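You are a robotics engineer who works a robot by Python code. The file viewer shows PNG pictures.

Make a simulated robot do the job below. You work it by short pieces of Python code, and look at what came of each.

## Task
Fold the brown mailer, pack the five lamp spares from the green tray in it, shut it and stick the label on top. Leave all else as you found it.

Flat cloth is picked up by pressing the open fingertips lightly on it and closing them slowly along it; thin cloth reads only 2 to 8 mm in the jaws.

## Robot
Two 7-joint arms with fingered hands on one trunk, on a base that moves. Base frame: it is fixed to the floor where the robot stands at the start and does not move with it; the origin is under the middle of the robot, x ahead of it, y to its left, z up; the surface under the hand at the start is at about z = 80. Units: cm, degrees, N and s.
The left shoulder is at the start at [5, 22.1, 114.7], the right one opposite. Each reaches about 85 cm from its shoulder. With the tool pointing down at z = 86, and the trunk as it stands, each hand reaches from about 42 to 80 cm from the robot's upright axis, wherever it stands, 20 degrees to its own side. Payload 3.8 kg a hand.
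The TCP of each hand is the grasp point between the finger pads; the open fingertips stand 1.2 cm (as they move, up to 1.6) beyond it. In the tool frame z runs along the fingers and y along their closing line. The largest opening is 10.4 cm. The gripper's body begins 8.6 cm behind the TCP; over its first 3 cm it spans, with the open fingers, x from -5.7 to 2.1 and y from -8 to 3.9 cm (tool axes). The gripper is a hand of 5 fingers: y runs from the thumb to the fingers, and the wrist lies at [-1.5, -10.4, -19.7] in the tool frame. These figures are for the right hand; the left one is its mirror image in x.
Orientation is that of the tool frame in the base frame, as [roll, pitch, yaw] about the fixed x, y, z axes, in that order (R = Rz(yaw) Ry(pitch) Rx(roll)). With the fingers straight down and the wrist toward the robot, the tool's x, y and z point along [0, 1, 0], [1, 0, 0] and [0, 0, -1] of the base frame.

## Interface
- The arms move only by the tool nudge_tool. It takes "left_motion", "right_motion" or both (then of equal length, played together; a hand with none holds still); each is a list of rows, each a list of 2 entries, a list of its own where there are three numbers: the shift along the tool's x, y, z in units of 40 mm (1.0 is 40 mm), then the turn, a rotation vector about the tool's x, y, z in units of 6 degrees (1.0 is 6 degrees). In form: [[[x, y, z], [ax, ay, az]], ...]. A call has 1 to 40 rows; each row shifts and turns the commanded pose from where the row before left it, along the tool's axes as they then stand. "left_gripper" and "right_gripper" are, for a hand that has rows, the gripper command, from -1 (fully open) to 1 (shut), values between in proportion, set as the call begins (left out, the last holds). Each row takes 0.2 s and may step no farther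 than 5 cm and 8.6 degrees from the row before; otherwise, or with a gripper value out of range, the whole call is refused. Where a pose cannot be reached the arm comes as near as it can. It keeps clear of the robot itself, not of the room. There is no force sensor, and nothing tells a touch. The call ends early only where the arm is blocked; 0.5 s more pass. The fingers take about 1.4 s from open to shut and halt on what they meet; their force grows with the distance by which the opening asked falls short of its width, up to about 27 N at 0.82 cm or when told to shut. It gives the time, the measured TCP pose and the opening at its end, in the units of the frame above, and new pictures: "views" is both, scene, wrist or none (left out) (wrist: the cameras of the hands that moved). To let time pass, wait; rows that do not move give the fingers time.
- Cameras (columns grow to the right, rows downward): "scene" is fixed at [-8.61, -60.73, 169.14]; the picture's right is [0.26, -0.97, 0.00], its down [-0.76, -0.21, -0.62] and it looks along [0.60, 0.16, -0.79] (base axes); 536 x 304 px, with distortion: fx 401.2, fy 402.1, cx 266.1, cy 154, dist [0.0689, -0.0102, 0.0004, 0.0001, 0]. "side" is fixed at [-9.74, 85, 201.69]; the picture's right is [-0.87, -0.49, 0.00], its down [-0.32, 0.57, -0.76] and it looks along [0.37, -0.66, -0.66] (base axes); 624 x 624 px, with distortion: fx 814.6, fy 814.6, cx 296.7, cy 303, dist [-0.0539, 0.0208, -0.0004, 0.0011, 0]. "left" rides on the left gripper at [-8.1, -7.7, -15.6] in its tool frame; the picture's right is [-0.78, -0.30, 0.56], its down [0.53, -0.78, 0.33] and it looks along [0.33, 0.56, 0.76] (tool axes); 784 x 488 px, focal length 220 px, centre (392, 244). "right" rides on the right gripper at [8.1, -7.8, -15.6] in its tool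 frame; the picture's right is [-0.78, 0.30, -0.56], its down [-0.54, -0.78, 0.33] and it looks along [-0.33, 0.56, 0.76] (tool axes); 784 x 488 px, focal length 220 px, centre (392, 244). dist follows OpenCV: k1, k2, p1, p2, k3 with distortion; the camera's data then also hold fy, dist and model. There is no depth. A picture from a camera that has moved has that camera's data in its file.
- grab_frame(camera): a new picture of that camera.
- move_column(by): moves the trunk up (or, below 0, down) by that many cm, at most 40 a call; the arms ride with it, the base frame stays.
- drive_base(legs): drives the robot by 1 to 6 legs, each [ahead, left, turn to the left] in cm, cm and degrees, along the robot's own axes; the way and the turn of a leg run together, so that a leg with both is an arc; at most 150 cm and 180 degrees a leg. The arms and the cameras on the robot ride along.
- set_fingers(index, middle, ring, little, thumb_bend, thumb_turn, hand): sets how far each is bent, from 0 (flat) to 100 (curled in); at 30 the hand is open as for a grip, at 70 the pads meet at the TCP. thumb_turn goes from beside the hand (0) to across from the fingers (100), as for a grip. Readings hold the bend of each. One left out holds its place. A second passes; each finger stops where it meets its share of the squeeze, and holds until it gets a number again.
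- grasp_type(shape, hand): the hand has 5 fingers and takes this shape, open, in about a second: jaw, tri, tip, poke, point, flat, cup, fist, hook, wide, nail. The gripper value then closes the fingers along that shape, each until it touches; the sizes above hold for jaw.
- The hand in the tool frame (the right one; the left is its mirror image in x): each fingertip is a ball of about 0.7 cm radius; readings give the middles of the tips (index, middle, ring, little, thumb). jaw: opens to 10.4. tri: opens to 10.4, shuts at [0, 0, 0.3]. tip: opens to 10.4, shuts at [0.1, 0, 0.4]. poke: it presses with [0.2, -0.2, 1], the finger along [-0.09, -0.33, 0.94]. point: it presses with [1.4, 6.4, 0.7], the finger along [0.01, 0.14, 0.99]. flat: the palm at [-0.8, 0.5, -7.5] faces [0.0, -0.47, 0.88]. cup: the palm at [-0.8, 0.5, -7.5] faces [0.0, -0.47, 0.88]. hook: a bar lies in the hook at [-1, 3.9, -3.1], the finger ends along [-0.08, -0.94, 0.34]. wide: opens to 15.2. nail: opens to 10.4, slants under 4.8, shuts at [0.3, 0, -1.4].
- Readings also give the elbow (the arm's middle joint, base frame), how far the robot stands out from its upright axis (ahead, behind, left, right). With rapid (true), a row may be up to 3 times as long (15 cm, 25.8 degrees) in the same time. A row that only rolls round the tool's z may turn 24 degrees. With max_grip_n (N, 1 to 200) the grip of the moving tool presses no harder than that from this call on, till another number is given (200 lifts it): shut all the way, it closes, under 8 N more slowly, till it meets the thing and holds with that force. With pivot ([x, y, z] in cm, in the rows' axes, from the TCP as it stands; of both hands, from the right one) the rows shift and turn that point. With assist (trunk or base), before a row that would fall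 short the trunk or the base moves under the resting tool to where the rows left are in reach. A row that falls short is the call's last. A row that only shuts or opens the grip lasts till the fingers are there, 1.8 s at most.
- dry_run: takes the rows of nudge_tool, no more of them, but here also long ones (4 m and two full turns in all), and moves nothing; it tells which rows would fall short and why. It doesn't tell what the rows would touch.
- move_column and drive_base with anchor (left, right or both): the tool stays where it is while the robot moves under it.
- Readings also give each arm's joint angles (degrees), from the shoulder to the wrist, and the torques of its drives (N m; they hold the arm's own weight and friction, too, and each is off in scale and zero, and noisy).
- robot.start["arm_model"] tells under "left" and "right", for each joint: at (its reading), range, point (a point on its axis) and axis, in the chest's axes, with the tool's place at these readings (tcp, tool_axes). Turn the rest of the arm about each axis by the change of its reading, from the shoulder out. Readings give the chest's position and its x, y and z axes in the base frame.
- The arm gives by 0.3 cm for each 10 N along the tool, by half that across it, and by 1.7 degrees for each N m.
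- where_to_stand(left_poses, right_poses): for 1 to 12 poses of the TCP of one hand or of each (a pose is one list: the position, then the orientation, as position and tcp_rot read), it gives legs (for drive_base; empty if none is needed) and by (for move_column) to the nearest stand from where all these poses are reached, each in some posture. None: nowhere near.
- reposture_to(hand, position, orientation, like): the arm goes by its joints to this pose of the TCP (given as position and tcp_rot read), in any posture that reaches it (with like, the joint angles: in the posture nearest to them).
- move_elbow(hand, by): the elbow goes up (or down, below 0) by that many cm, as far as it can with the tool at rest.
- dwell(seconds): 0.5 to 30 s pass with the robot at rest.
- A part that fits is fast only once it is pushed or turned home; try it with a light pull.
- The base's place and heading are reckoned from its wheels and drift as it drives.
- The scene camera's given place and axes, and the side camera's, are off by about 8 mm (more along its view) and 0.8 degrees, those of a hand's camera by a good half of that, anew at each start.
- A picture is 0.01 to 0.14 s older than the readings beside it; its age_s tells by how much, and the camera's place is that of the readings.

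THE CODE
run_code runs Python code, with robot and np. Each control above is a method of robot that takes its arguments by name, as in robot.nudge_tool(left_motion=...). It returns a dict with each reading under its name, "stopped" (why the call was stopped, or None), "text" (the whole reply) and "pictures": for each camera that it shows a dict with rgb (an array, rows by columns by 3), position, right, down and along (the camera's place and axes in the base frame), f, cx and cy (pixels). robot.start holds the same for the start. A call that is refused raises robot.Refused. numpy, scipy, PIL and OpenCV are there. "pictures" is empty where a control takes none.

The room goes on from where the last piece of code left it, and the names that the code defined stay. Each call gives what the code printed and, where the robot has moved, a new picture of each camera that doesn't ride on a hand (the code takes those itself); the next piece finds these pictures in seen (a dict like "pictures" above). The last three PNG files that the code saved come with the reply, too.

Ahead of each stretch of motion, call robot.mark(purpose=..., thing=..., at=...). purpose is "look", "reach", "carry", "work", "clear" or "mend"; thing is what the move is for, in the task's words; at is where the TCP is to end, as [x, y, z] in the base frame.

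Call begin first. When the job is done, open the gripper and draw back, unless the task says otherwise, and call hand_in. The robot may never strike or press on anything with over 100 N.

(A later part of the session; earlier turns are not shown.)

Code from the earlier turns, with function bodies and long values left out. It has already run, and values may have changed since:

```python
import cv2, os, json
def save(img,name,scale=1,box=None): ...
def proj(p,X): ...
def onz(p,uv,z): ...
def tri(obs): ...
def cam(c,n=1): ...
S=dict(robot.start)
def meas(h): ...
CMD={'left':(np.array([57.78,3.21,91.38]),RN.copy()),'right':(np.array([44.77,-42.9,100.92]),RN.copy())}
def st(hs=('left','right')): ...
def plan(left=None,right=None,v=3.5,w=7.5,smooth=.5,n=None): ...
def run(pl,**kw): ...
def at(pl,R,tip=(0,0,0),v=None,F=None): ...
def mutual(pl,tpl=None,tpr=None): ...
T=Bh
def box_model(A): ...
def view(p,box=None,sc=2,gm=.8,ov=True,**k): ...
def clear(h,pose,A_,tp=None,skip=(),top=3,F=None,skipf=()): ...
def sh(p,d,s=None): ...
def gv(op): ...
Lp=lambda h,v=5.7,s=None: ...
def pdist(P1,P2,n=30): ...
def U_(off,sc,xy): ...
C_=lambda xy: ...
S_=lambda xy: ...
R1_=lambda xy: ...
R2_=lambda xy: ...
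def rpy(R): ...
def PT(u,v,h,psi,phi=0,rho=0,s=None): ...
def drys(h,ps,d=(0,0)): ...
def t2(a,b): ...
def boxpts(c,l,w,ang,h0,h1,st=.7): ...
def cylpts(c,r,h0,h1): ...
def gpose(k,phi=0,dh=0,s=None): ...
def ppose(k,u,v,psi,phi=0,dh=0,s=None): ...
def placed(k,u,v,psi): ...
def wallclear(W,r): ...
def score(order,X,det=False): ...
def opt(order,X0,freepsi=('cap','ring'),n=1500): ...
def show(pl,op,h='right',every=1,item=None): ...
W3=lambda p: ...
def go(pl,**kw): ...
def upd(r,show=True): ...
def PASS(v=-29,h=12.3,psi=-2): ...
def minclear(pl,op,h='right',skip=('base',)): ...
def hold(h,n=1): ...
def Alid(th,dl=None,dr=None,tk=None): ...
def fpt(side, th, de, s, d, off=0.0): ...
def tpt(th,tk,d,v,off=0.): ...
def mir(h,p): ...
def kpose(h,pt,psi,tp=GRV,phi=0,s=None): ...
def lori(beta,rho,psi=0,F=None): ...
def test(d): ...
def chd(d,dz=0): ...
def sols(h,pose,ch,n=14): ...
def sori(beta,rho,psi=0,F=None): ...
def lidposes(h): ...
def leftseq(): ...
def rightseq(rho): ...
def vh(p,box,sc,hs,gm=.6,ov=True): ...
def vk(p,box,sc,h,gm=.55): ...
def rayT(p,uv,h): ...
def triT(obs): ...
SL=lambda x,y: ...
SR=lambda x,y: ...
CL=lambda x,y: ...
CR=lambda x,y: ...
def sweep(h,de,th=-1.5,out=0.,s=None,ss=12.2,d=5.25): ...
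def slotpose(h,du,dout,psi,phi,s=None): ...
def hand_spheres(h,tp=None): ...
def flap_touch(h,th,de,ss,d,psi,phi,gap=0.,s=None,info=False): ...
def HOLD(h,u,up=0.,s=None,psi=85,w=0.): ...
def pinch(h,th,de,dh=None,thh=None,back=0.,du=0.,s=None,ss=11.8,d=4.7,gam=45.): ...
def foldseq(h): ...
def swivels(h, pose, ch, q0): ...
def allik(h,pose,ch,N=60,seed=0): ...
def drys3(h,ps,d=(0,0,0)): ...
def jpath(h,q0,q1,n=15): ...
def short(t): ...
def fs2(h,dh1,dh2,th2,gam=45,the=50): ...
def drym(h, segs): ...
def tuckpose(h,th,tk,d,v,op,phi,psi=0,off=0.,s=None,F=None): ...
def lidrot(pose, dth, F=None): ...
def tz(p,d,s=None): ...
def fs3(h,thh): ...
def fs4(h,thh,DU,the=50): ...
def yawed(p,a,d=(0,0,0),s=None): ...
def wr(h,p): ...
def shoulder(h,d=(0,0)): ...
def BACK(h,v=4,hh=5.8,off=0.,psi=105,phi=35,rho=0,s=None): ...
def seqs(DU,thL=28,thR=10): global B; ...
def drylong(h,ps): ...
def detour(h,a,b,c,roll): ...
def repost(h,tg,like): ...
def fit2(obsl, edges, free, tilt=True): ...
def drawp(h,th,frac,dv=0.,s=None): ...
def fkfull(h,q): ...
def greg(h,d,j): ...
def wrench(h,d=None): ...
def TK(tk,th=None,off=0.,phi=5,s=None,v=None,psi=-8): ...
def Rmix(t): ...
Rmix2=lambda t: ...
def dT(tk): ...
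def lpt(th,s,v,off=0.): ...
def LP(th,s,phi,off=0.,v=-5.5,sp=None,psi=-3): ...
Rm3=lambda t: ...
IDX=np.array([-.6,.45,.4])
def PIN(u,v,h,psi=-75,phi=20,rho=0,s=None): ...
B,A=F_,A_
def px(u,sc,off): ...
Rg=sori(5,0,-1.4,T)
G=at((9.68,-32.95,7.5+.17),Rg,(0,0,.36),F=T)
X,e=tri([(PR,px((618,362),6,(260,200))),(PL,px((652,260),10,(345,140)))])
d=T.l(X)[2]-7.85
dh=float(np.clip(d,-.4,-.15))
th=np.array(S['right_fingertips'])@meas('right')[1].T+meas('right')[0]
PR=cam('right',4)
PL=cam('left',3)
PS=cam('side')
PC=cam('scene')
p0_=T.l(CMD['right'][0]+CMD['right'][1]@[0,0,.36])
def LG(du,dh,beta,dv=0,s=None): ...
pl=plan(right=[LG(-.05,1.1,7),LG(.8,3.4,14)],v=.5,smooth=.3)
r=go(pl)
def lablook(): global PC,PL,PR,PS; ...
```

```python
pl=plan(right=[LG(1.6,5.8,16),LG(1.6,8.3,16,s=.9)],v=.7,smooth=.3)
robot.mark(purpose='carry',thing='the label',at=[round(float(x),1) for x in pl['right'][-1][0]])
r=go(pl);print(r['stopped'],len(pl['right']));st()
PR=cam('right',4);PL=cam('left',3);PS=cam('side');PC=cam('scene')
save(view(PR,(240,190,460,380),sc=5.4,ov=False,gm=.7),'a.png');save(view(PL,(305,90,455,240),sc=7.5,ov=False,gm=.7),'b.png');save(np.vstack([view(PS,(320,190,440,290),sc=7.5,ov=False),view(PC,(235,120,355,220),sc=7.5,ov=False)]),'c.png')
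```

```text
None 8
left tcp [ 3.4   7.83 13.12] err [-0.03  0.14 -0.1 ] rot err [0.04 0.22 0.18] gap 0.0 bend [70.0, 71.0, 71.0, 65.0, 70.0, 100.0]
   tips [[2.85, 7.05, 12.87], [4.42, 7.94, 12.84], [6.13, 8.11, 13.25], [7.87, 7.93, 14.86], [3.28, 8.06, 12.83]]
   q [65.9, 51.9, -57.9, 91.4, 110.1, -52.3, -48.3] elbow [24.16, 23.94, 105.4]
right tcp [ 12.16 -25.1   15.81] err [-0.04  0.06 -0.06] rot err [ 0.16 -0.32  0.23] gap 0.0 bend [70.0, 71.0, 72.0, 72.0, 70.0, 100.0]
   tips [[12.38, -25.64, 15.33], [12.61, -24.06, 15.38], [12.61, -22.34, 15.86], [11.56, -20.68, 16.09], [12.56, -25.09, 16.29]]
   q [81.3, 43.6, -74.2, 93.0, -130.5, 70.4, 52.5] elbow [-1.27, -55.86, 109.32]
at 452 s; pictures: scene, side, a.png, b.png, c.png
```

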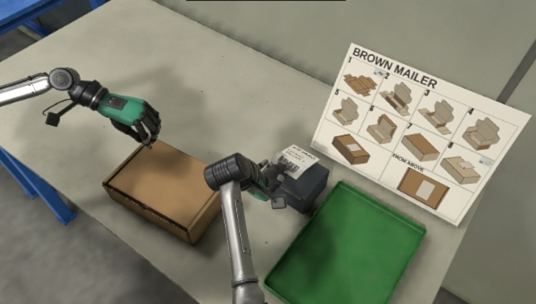

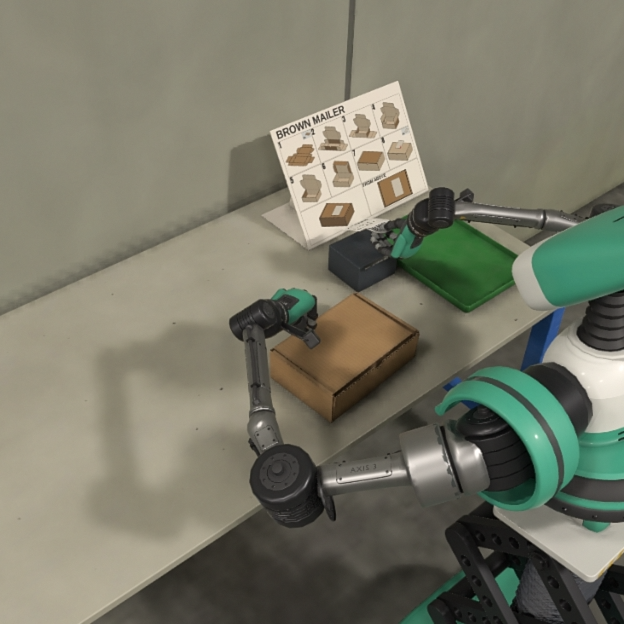

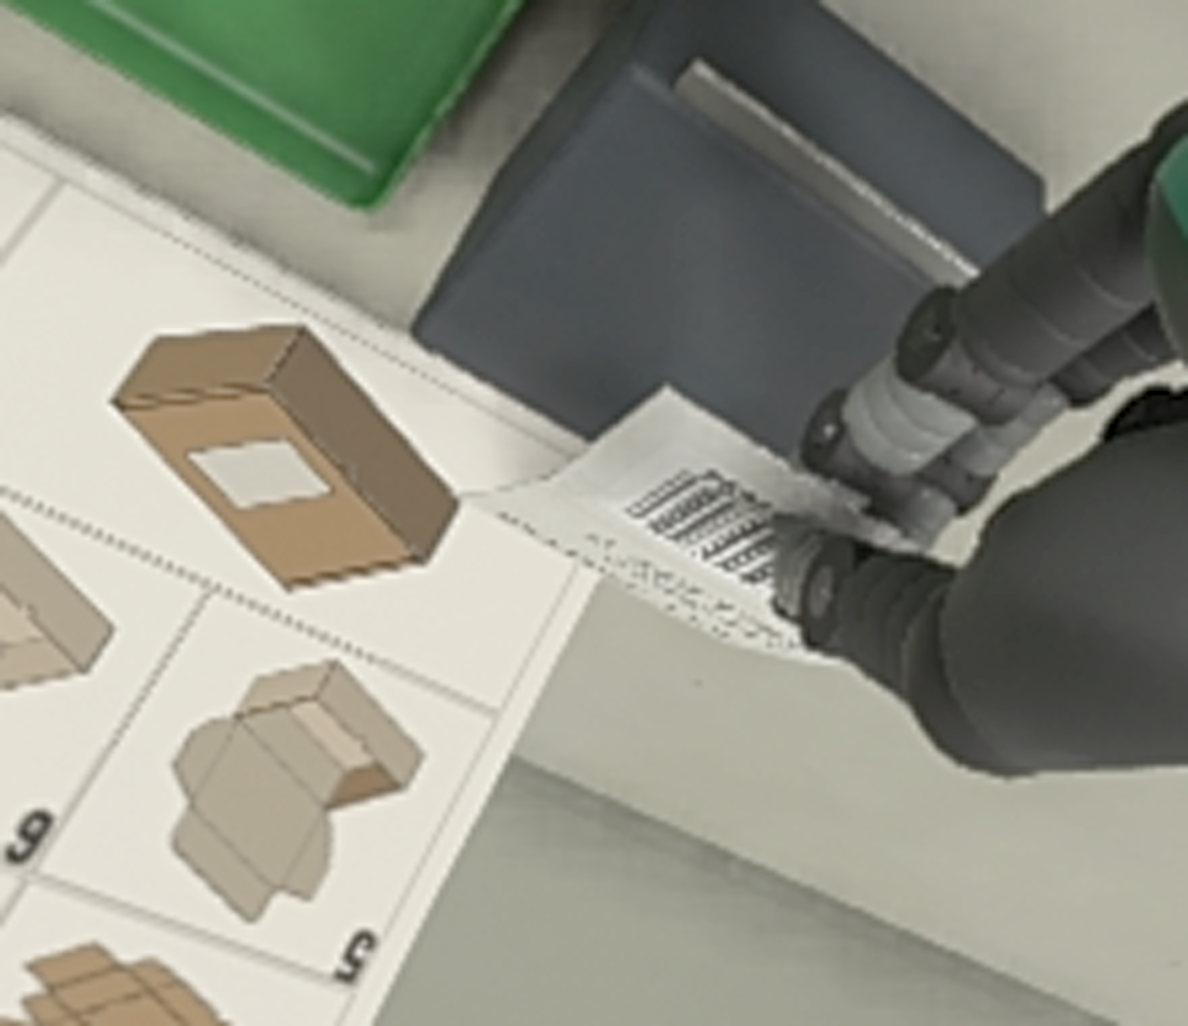

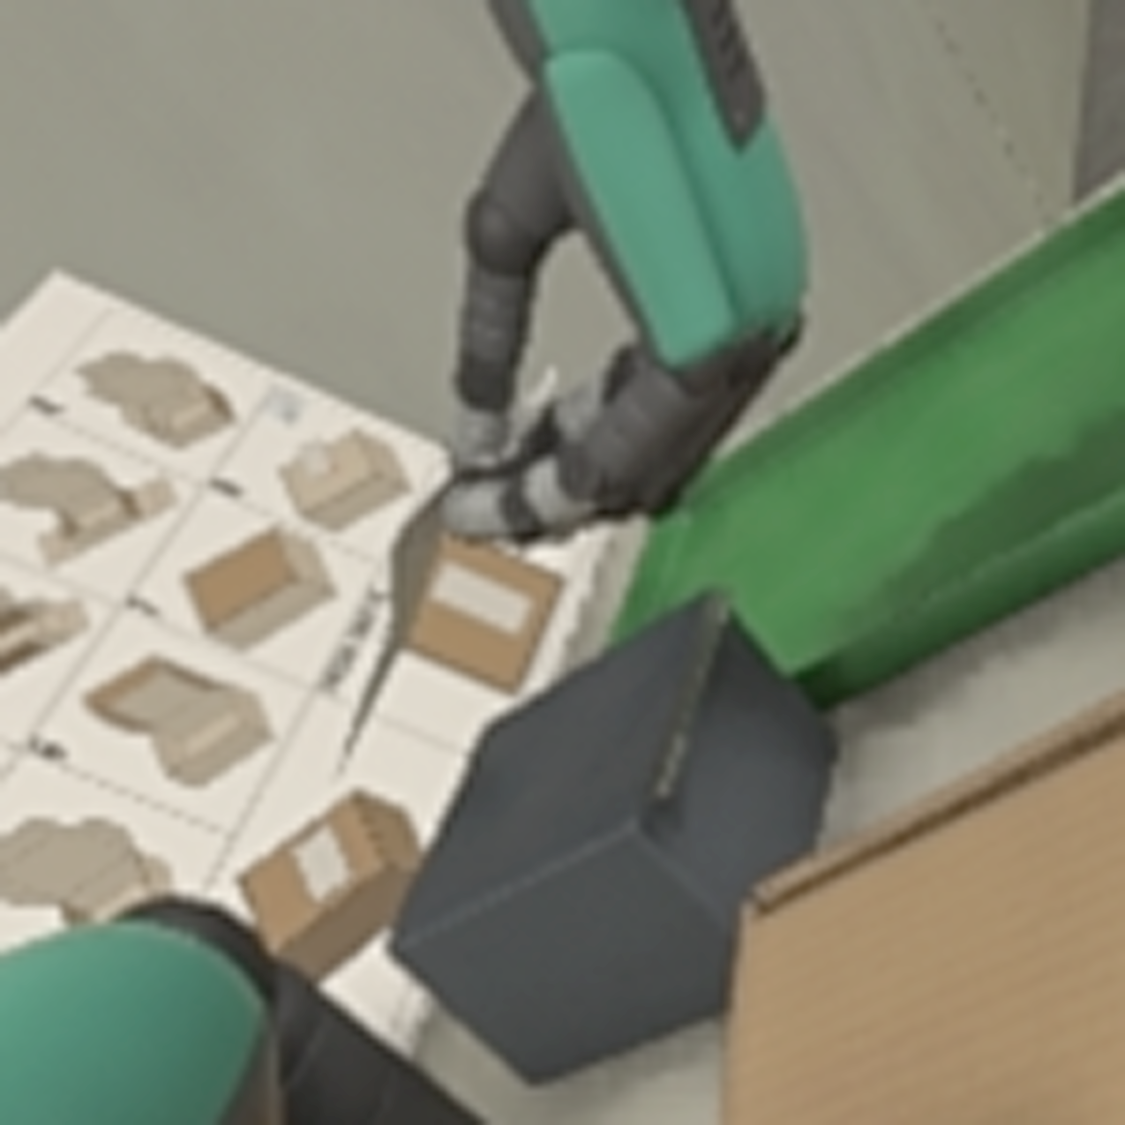

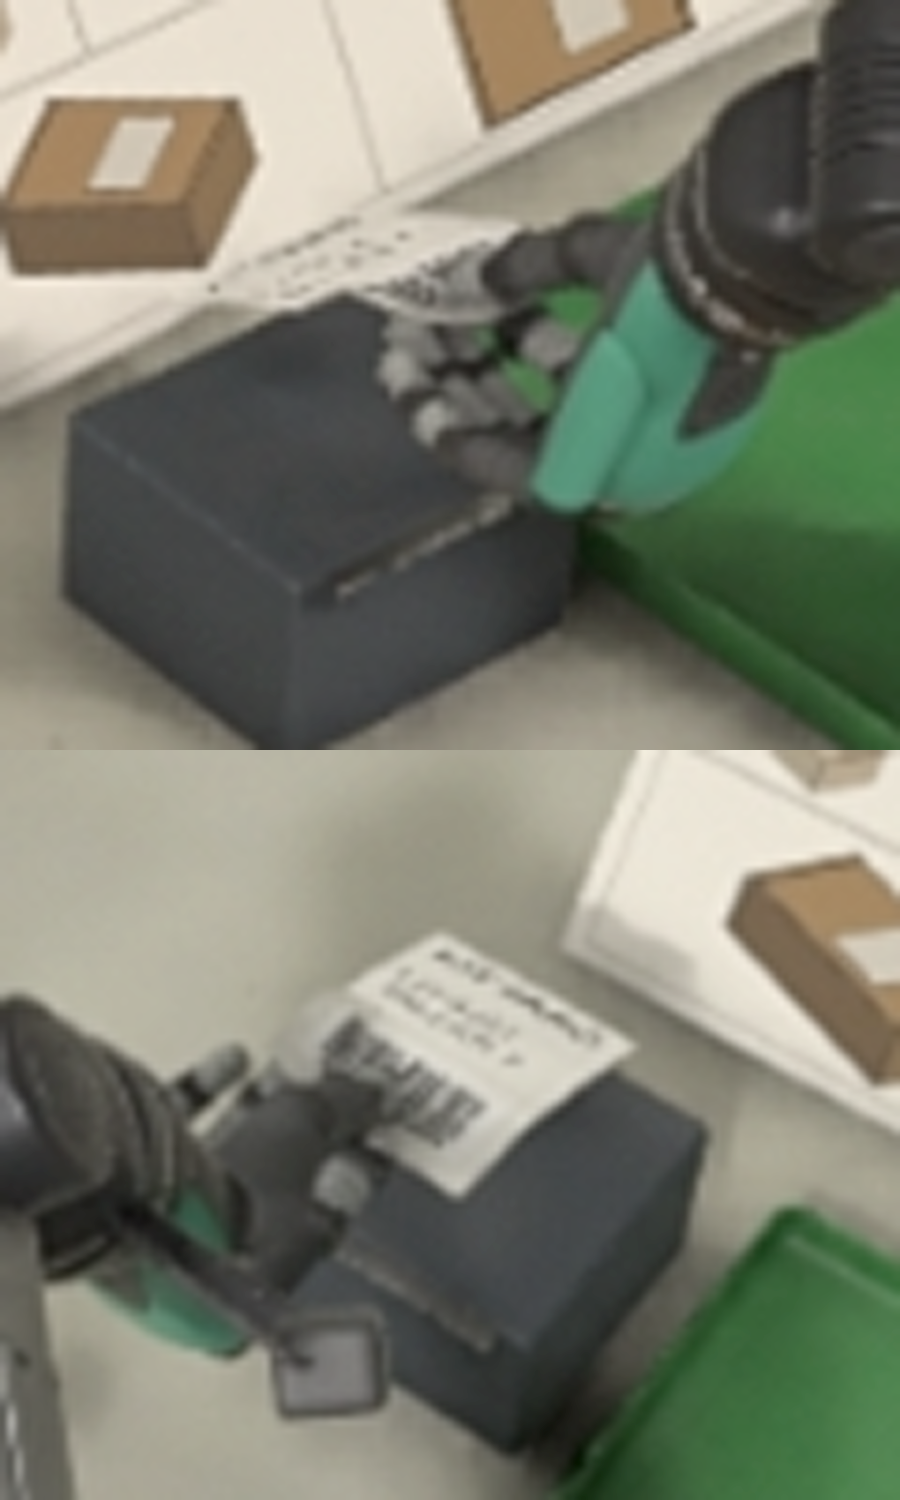

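```python
mR=meas('right')
def intool(X): return (X-mR[0])@mR[1]
def cc(u): return px((u[0],u[1]-750),7.5,(235,120))
LT={}
for k,o in dict(fl=[(PL,px((340,772),7.5,(305,90))),(PS,px((190,291),7.5,(320,190))),(PC,cc((441,932)))],
  fr=[(PR,px((450,497),5.4,(240,190))),(PS,px((358,208),7.5,(320,190))),(PC,cc((638,1047)))],
  nr=[(PR,px((666,384),5.4,(240,190))),(PL,px((555,370),7.5,(305,90))),(PC,cc((458,1197)))],
  mr=[(PR,px((552,478),5.4,(240,190))),(PS,px((510,222),7.5,(320,190))),(PC,cc((538,1125)))],
  ml=[(PS,px((296,312),7.5,(320,190))),(PC,cc((352,988))),(PL,px((400,650),7.5,(305,90)))]).items():
    X,e=tri(o);LT[k]=intool(X);print(k,T.l(X).round(2),'tool',LT[k].round(2),np.round(e,2))
print(np.linalg.norm(LT['fl']-LT['fr']),np.linalg.norm(LT['nr']-LT['mr'])+np.linalg.norm(LT['mr']-LT['fr']))
print(S['right_fingertips'])
```

```text
fl [ 20.07 -29.54  12.6 ] tool [-3.52  0.66  9.57] [0.27 0.07 0.31]
fr [ 20.37 -36.87  12.31] tool [ 3.8   0.8  10.07] [0.06 0.06 0.06]
nr [  9.98 -36.69  16.05] tool [ 3.83  0.   -0.95] [0.   0.03 0.04]
mr [ 13.95 -36.8   15.36] tool [ 3.86 -0.4   3.06] [0.17 0.06 0.16]
ml [ 15.21 -29.33  14.6 ] tool [-3.64  0.05  4.34] [0.07 0.22 0.27]
7.339707838773138 11.141967200469015
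[[0.52, 0.38, 0.4], [-1.08, 0.33, 0.44], [-2.79, -0.08, 0.12], [-4.32, 0.04, -1.12], [-0.05, -0.57, 0.25]]
at 452 s; pictures: none, as the robot has not moved
```

```python
FAR=np.array([.13,.73,9.87]);UF=5.9;VL=-1.85
def lidh(u): return float(lpt(A['back']+A['lid']-90,box_model(A)['lid'][0][0]-u,0,0)[2])
print(lidh(5.9),lidh(-5.4))
def LAY(up,beta=20,s=None): return at((UF,VL,lidh(UF)+up),sori(beta,0),FAR,s)
tg=LAY(1.0)
wp=[at((3,-28,16),sori(17,0,2,T),F=T),sh(tg,(0,-5,1.8)),tg+(1.5,)]
pl=plan(right=wp,v=2.8,smooth=.7)
print(len(pl['right']),mutual(pl,'shut','shut'),min(clear('right',p,A,'shut',top=1)[0] for p in pl['right']),min(B.l(p[0]+p[1]@FAR)[2] for p in pl['right']))
robot.mark(purpose='carry',thing='the label',at=[round(float(x),1) for x in tg[0]])
r=go(pl);print(r['stopped']);st()
def labover(p,box,sc,pts=None):
    im=np.ascontiguousarray(view(p,box,sc=sc,ov=False))
    q=np.array([[UF,VL+3.85],[UF,VL-3.85],[UF-11.3,VL-3.85],[UF-11.3,VL+3.85]]);q=np.c_[q,[lidh(x) for x in q[:,0]]]
    u=(proj(p,B.w(q))-box[:2]+.5)*sc;cv2.polylines(im,[np.round(u).astype(np.int32)],True,(0,255,0),1)
    return im
def lablook():
    global PR,PL,PS,PC
    PR=cam('right',4);PL=cam('left',3);PS=cam('side');PC=cam('scene')
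    save(labover(PR,(220,150,500,400),4.4),'a.png');save(labover(PL,(340,130,660,400),3.9),'b.png');save(np.vstack([labover(PS,(270,270,430,400),6.5),labover(PC,(90,125,250,255),6.5)]),'c.png')
lablook()
```

```text
7.660948175936022 7.503175538103679
16 (7.4, 15, 'index', 'ring') (2.5, 'lid', 'middle') 8.660948175936028
None
left tcp [ 3.4   7.84 13.13] err [-0.03  0.15 -0.09] rot err [0.04 0.22 0.18] gap 0.0 bend [70.0, 71.0, 71.0, 71.0, 70.0, 100.0]
   tips [[2.85, 7.06, 12.88], [4.42, 7.95, 12.85], [6.13, 8.12, 13.26], [7.55, 8.81, 14.37], [3.28, 8.07, 12.84]]
   q [66.0, 52.0, -57.9, 91.6, 110.1, -52.3, -48.2] elbow [24.22, 24.42, 105.54]
right tcp [-3.11 -1.71 12.84] err [0.01 0.01 0.12] rot err [-0.    0.1   0.08] gap 0.0 bend [70.0, 71.0, 72.0, 72.0, 71.0, 100.0]
   tips [[-2.87, -2.23, 12.35], [-2.82, -0.63, 12.38], [-2.98, 1.08, 12.87], [-4.19, 2.61, 13.19], [-2.7, -1.79, 13.32]]
   q [78.4, 22.2, -81.5, 113.1, -139.1, 92.8, 80.1] elbow [6.51, -48.28, 106.02]
at 456 s; pictures: scene, side, a.png, b.png, c.png
```

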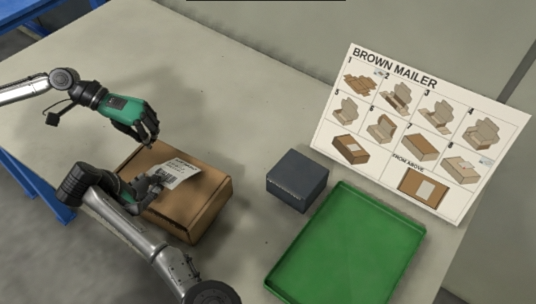

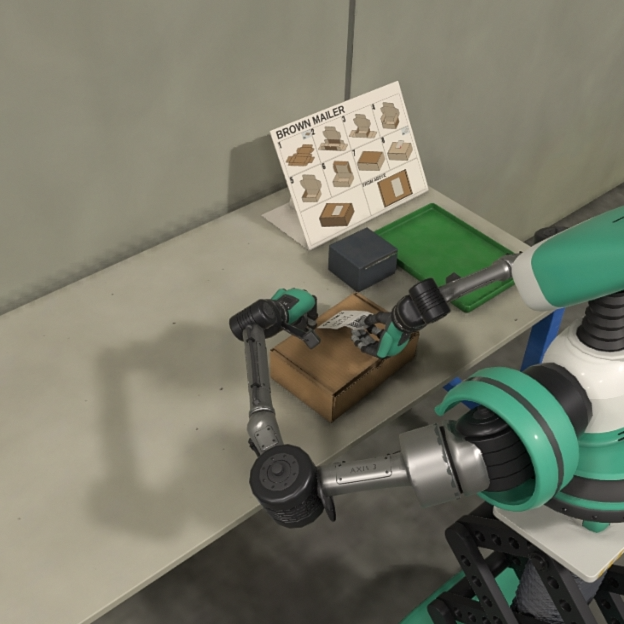

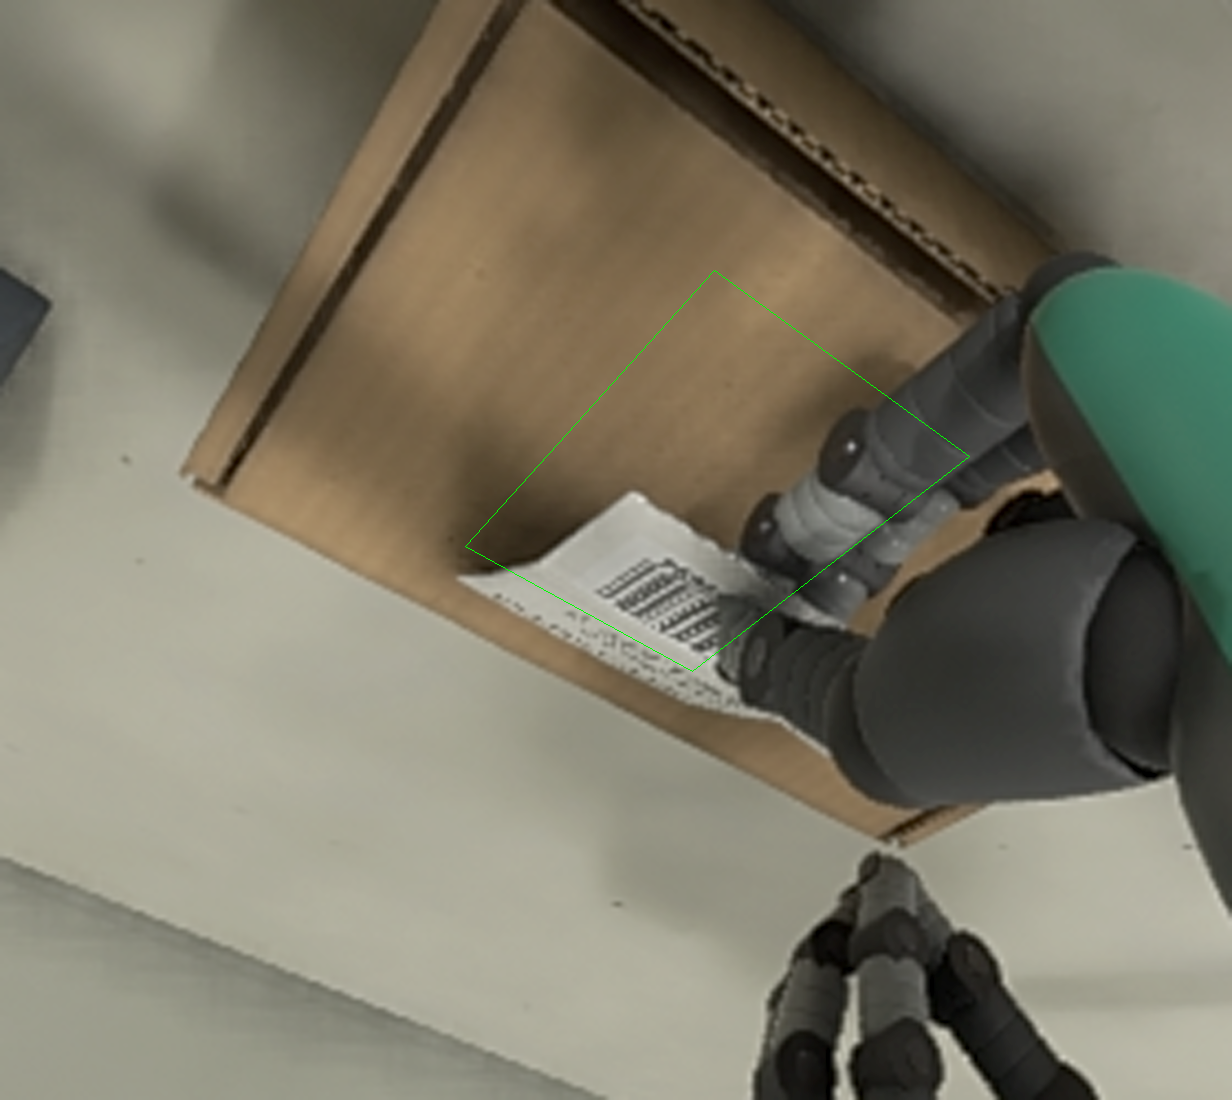

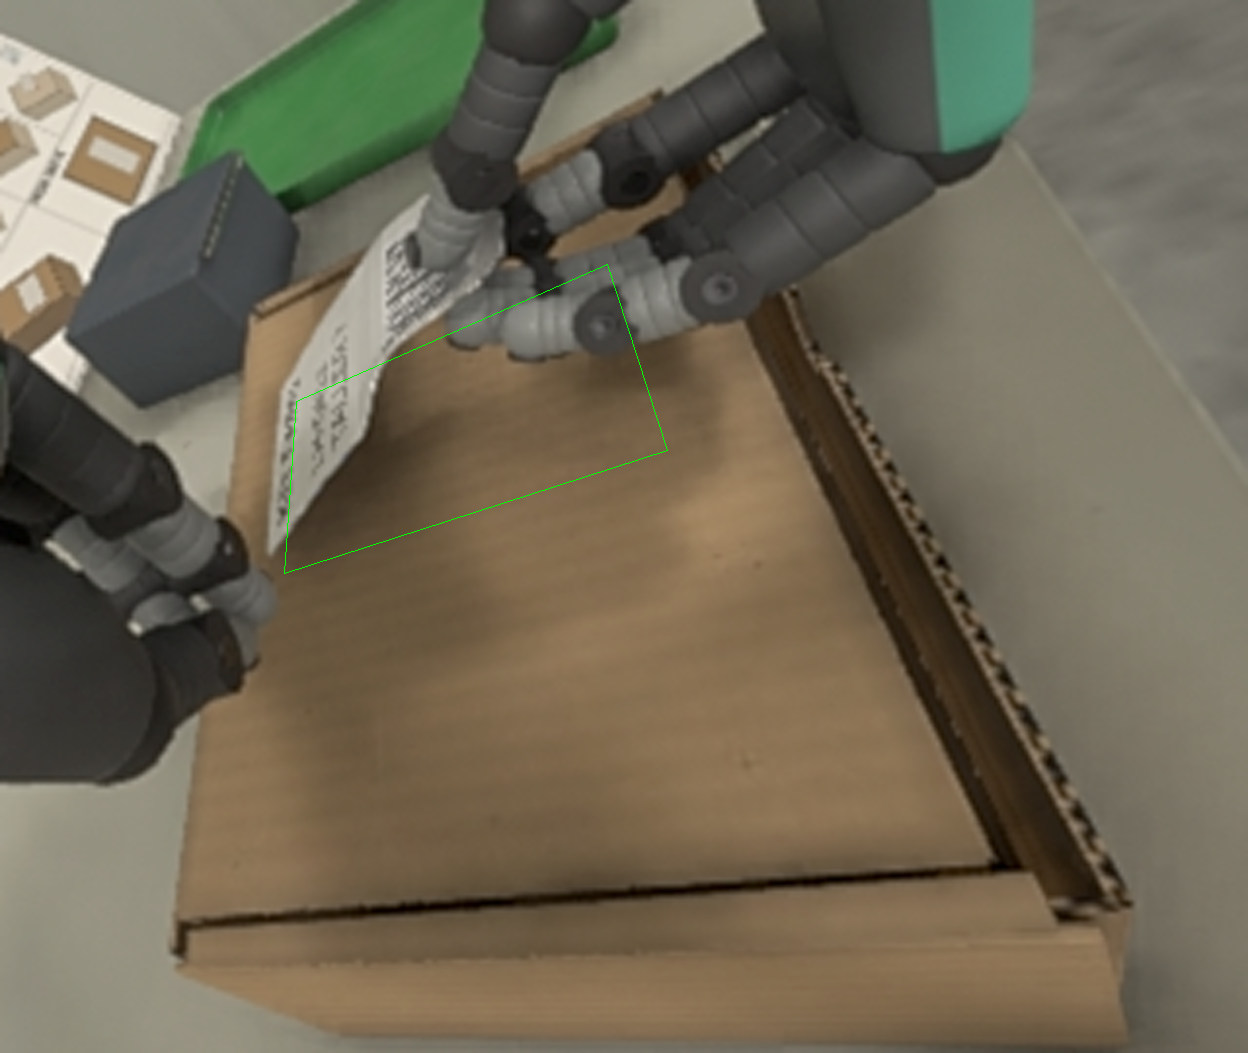

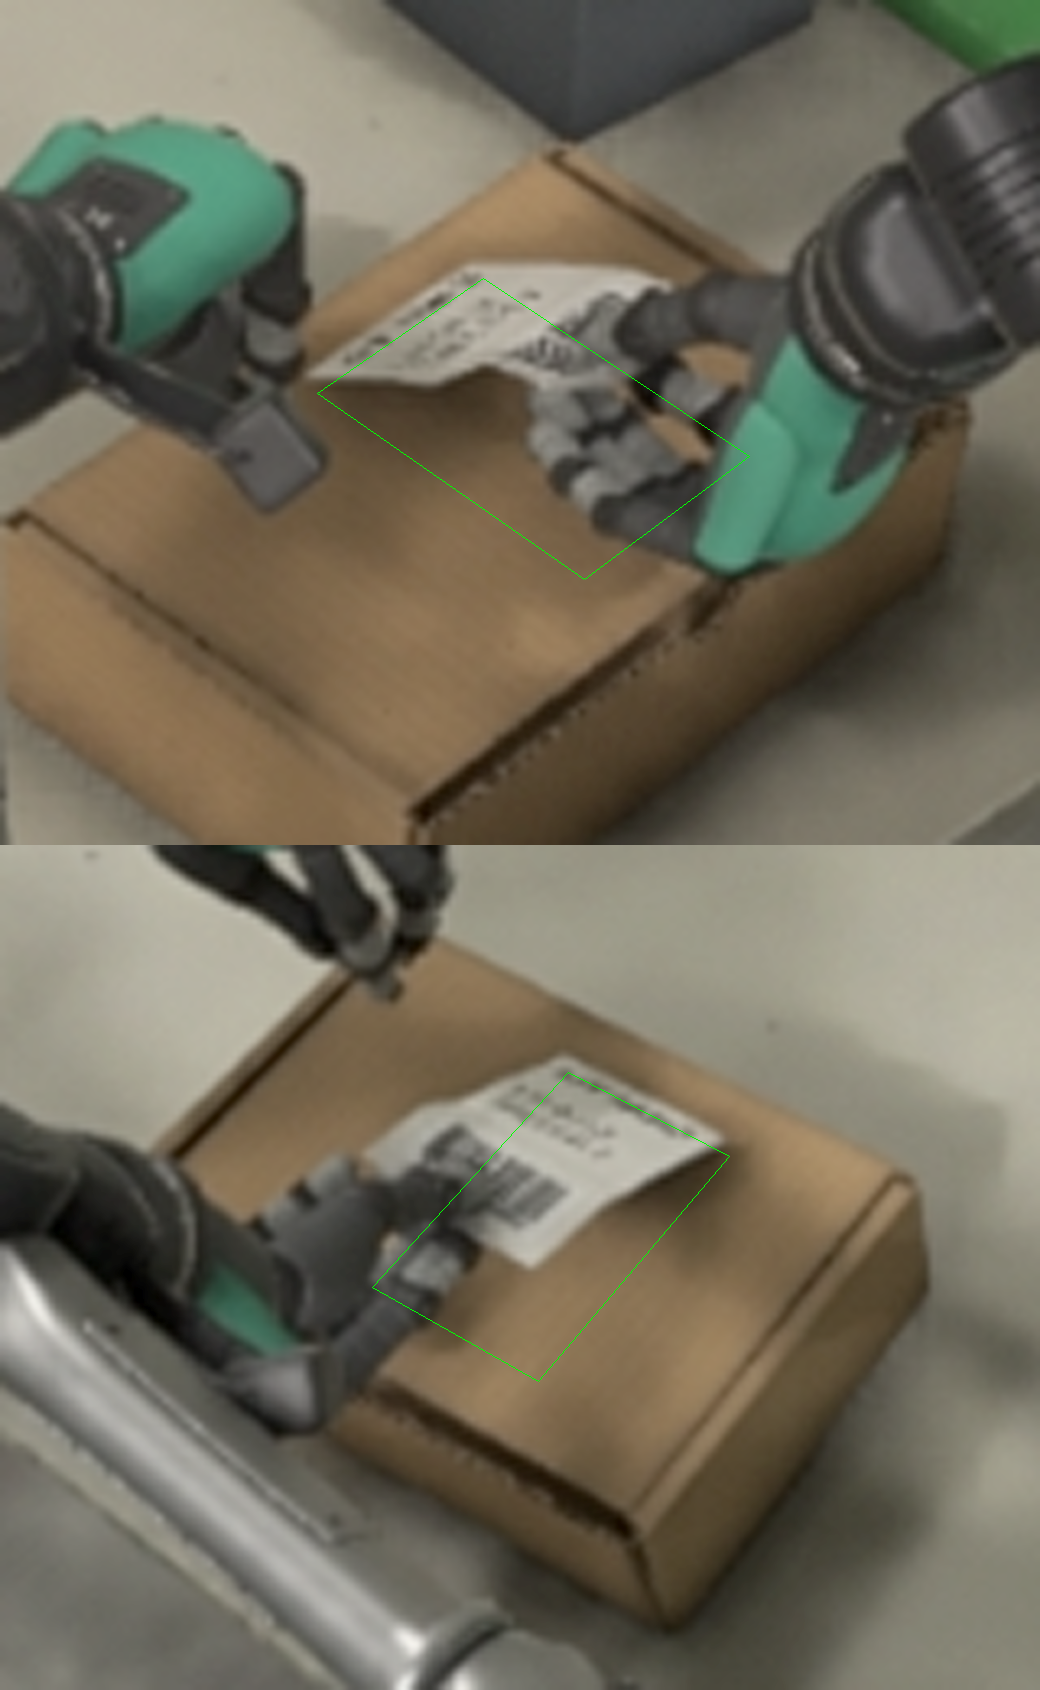

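```python
st()
```

```text
left tcp [ 3.4   7.84 13.13] err [-0.03  0.15 -0.09] rot err [0.04 0.22 0.18] gap 0.0 bend [70.0, 71.0, 71.0, 71.0, 70.0, 100.0]
   tips [[2.85, 7.06, 12.88], [4.42, 7.95, 12.85], [6.13, 8.12, 13.26], [7.55, 8.81, 14.37], [3.28, 8.07, 12.84]]
   q [66.0, 52.0, -57.9, 91.6, 110.1, -52.3, -48.2] elbow [24.22, 24.42, 105.54]
right tcp [-3.11 -1.71 12.84] err [0.01 0.01 0.12] rot err [-0.    0.1   0.08] gap 0.0 bend [70.0, 71.0, 72.0, 72.0, 71.0, 100.0]
   tips [[-2.87, -2.23, 12.35], [-2.82, -0.63, 12.38], [-2.98, 1.08, 12.87], [-4.19, 2.61, 13.19], [-2.7, -1.79, 13.32]]
   q [78.4, 22.2, -81.5, 113.1, -139.1, 92.8, 80.1] elbow [6.51, -48.28, 106.02]
at 456 s; pictures: none, as the robot has not moved
```

```python
lablook()
print(wrench('left'));print(wrench('right'))
print(IDX,FAR,UF,VL)
```

```text
('F', array([-0.5, -1.1,  2. ]), 'M', array([ 0.17,  0.04, -0.09]), 'te', array([ 1.4, -0.7,  0. ,  0.7,  0.3,  0. , -0. ]))
('F', array([17.8,  8.4, 11.4]), 'M', array([-1.82, -1.87, -1.82]), 'te', array([ 9.1, -1.8,  7.9, -3.9, -7. , -0.1,  0. ]))
[-0.6   0.45  0.4 ] [0.13 0.73 9.87] 5.9 -1.85
at 456 s; pictures: a.png, b.png, c.png
```

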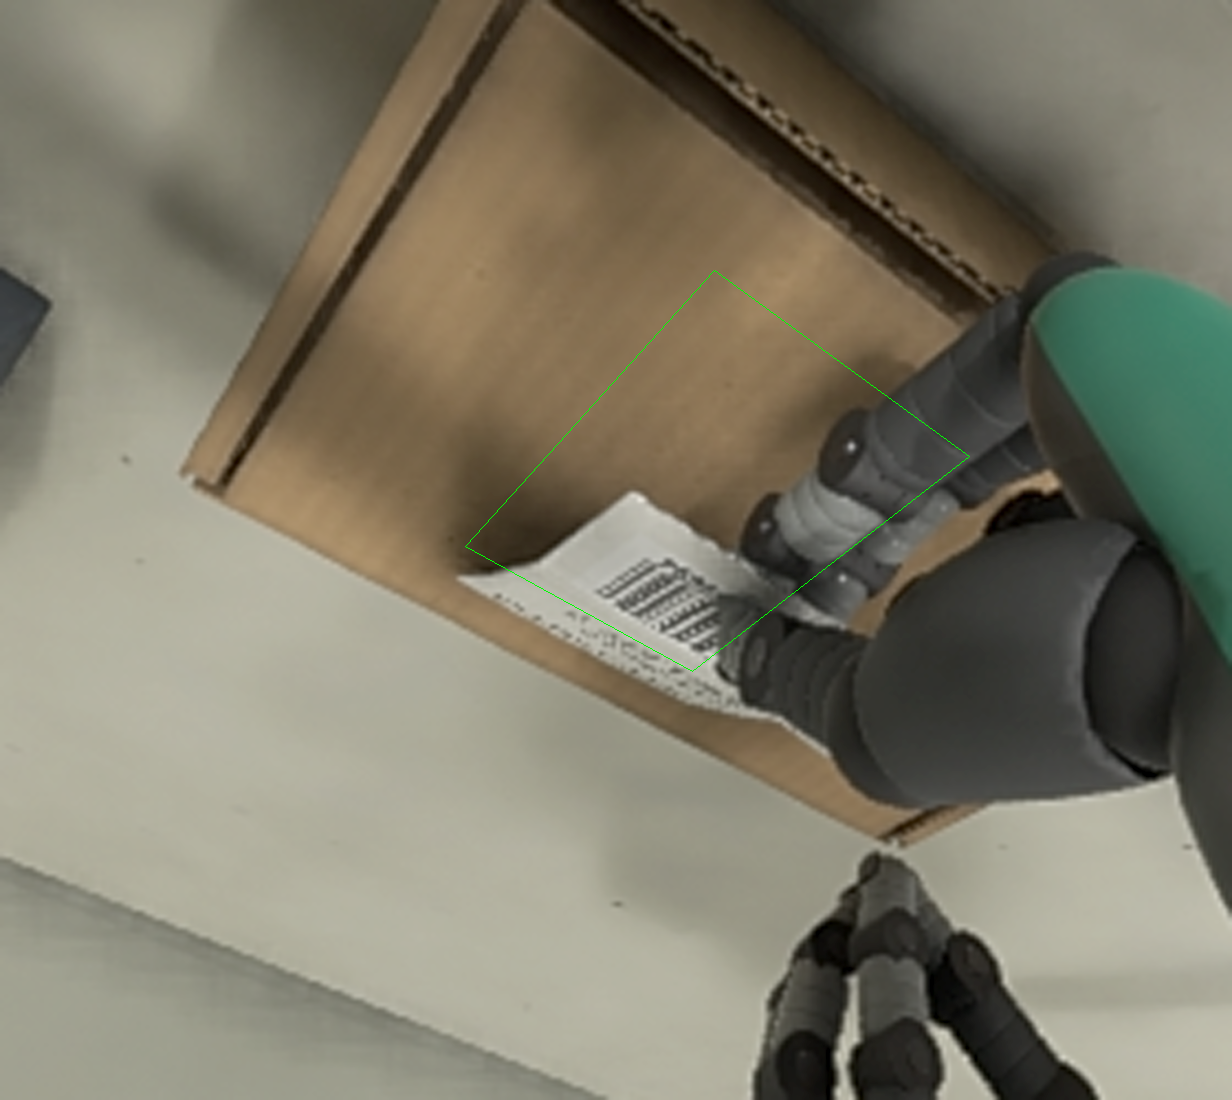

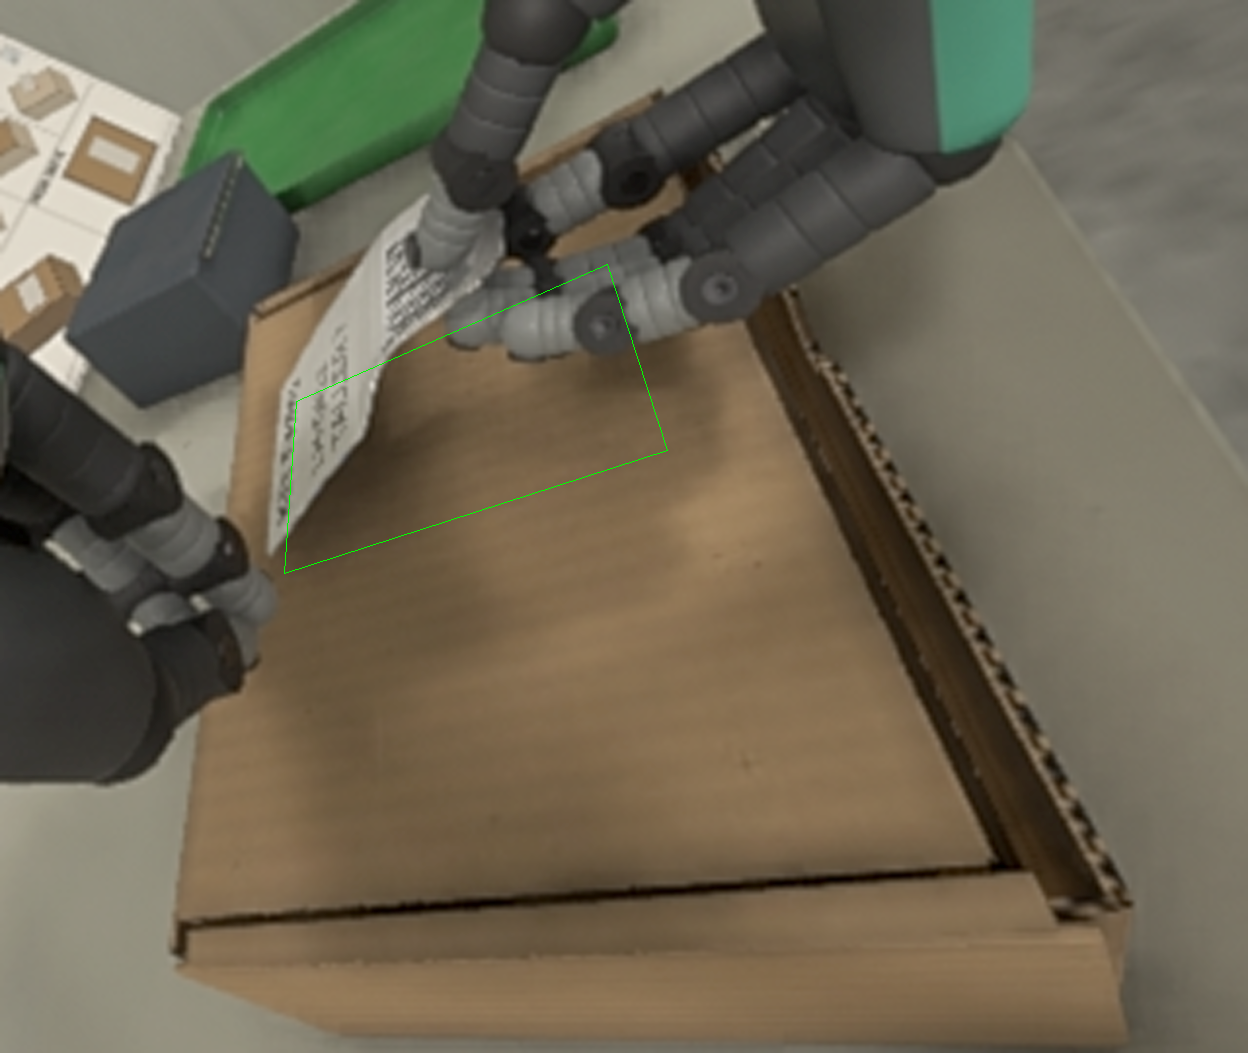

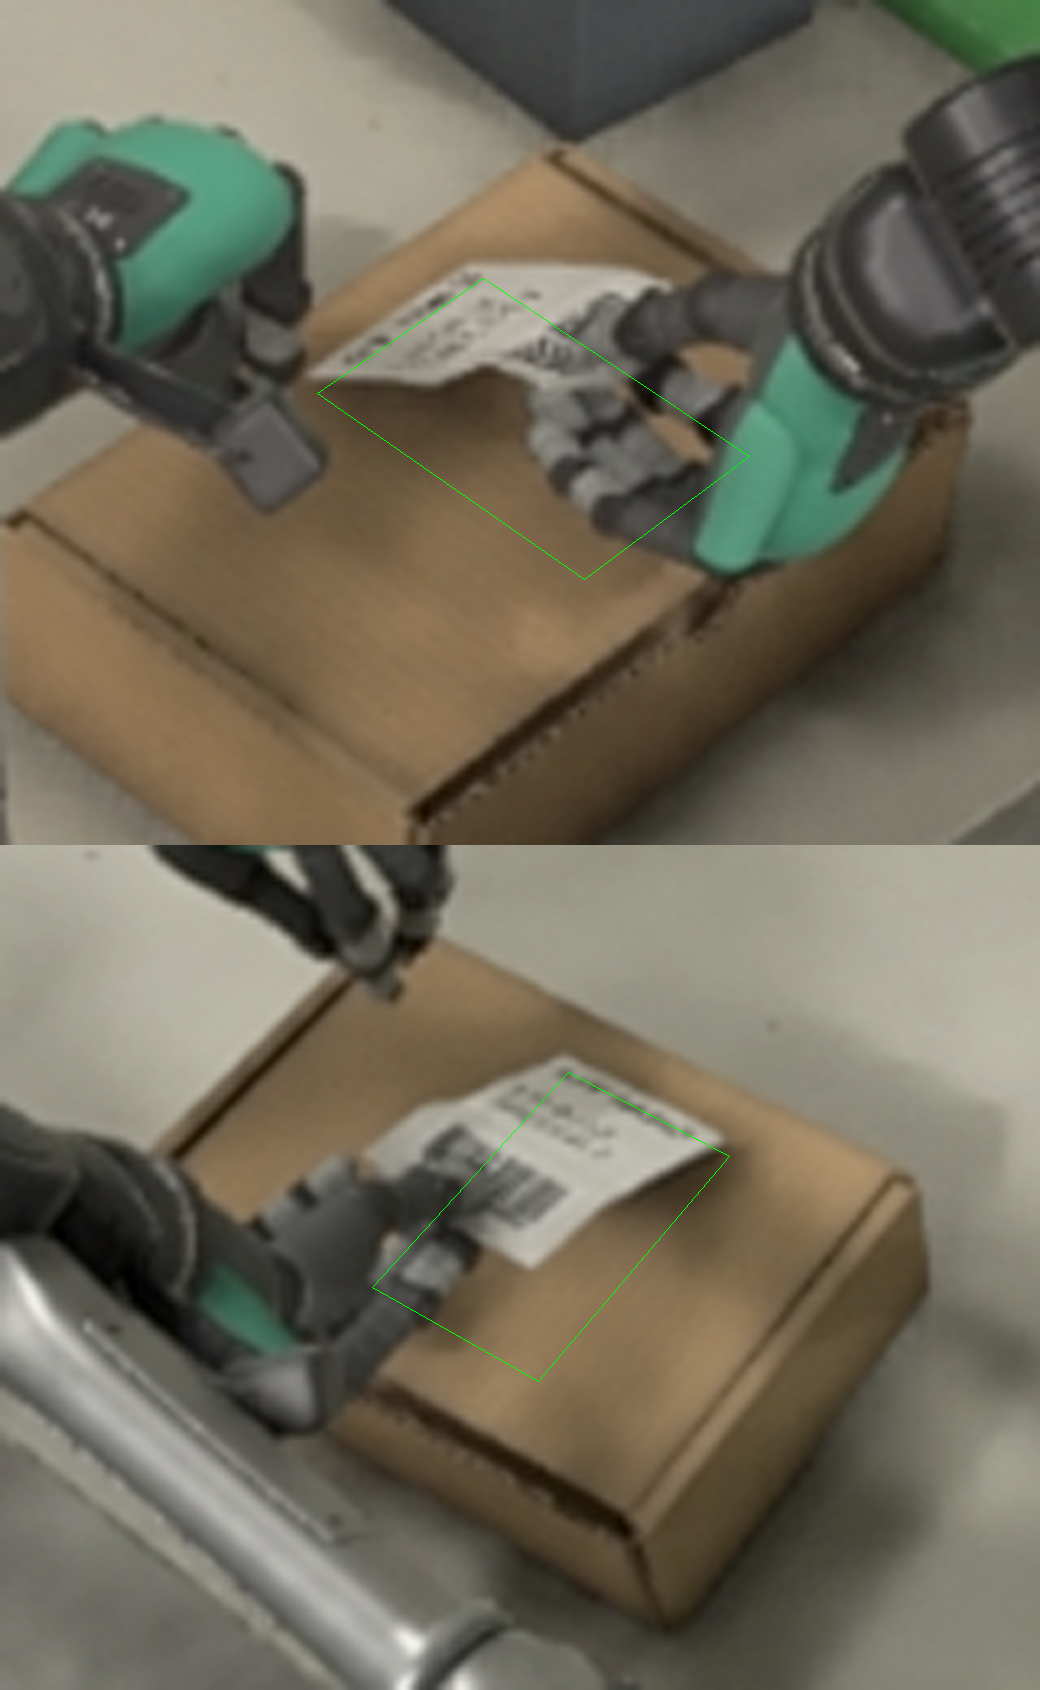

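```python
rw=[LAY(0.0,s=0.5),sh(LAY(0),(0,0,-0.4),0.3)]
lw=[PIN(3.3,1.5,12.6,s=2.0),PIN(3.6,-1.9,10.8,s=1.2)]
pl=plan(left=lw,right=rw)
print(len(pl['left']),mutual(pl,'shut','shut'))
print(clear('right',pl['right'][-1],A,'shut'),clear('left',pl['left'][-1],A,'shut'))
robot.mark(purpose='carry',thing='label',at=list(pl['right'][-1][0]))
r=go(pl);st();lablook()
```

```text
8 (4.9, 5, 'index', 'thumb')
[(1.1, 'lid', 'middle'), (1.2, 'tuck', 'middle'), (1.4, 'front', 'middle')] [(2.5, 'lid', 'thumb'), (2.6, 'lid', 'middle'), (2.7, 'lid', 'index')]
left tcp [ 4.18 -1.17 11.05] err [0.14 0.03 0.03] rot err [0.04 0.22 0.28] gap 0.0 bend [70.0, 71.0, 71.0, 71.0, 70.0, 100.0]
   tips [[3.62, -1.96, 10.8], [5.19, -1.06, 10.77], [6.9, -0.89, 11.18], [8.31, -0.12, 12.41], [4.05, -0.94, 10.76]]
   q [69.2, 39.8, -64.3, 87.0, 101.2, -46.4, -40.5] elbow [26.29, 18.34, 104.0]
right tcp [-3.22 -1.64 11.65] err [-0.09  0.08  0.33] rot err [-0.    0.1   0.08] gap 0.0 bend [70.0, 71.0, 72.0, 72.0, 71.0, 100.0]
   tips [[-2.97, -2.16, 11.16], [-2.92, -0.56, 11.19], [-3.08, 1.15, 11.68], [-4.29, 2.68, 12.0], [-2.81, -1.73, 12.13]]
   q [78.3, 22.4, -83.6, 112.5, -140.0, 90.9, 81.0] elbow [5.98, -47.93, 105.55]
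at 458 s; pictures: scene, side, a.png, b.png, c.png
```

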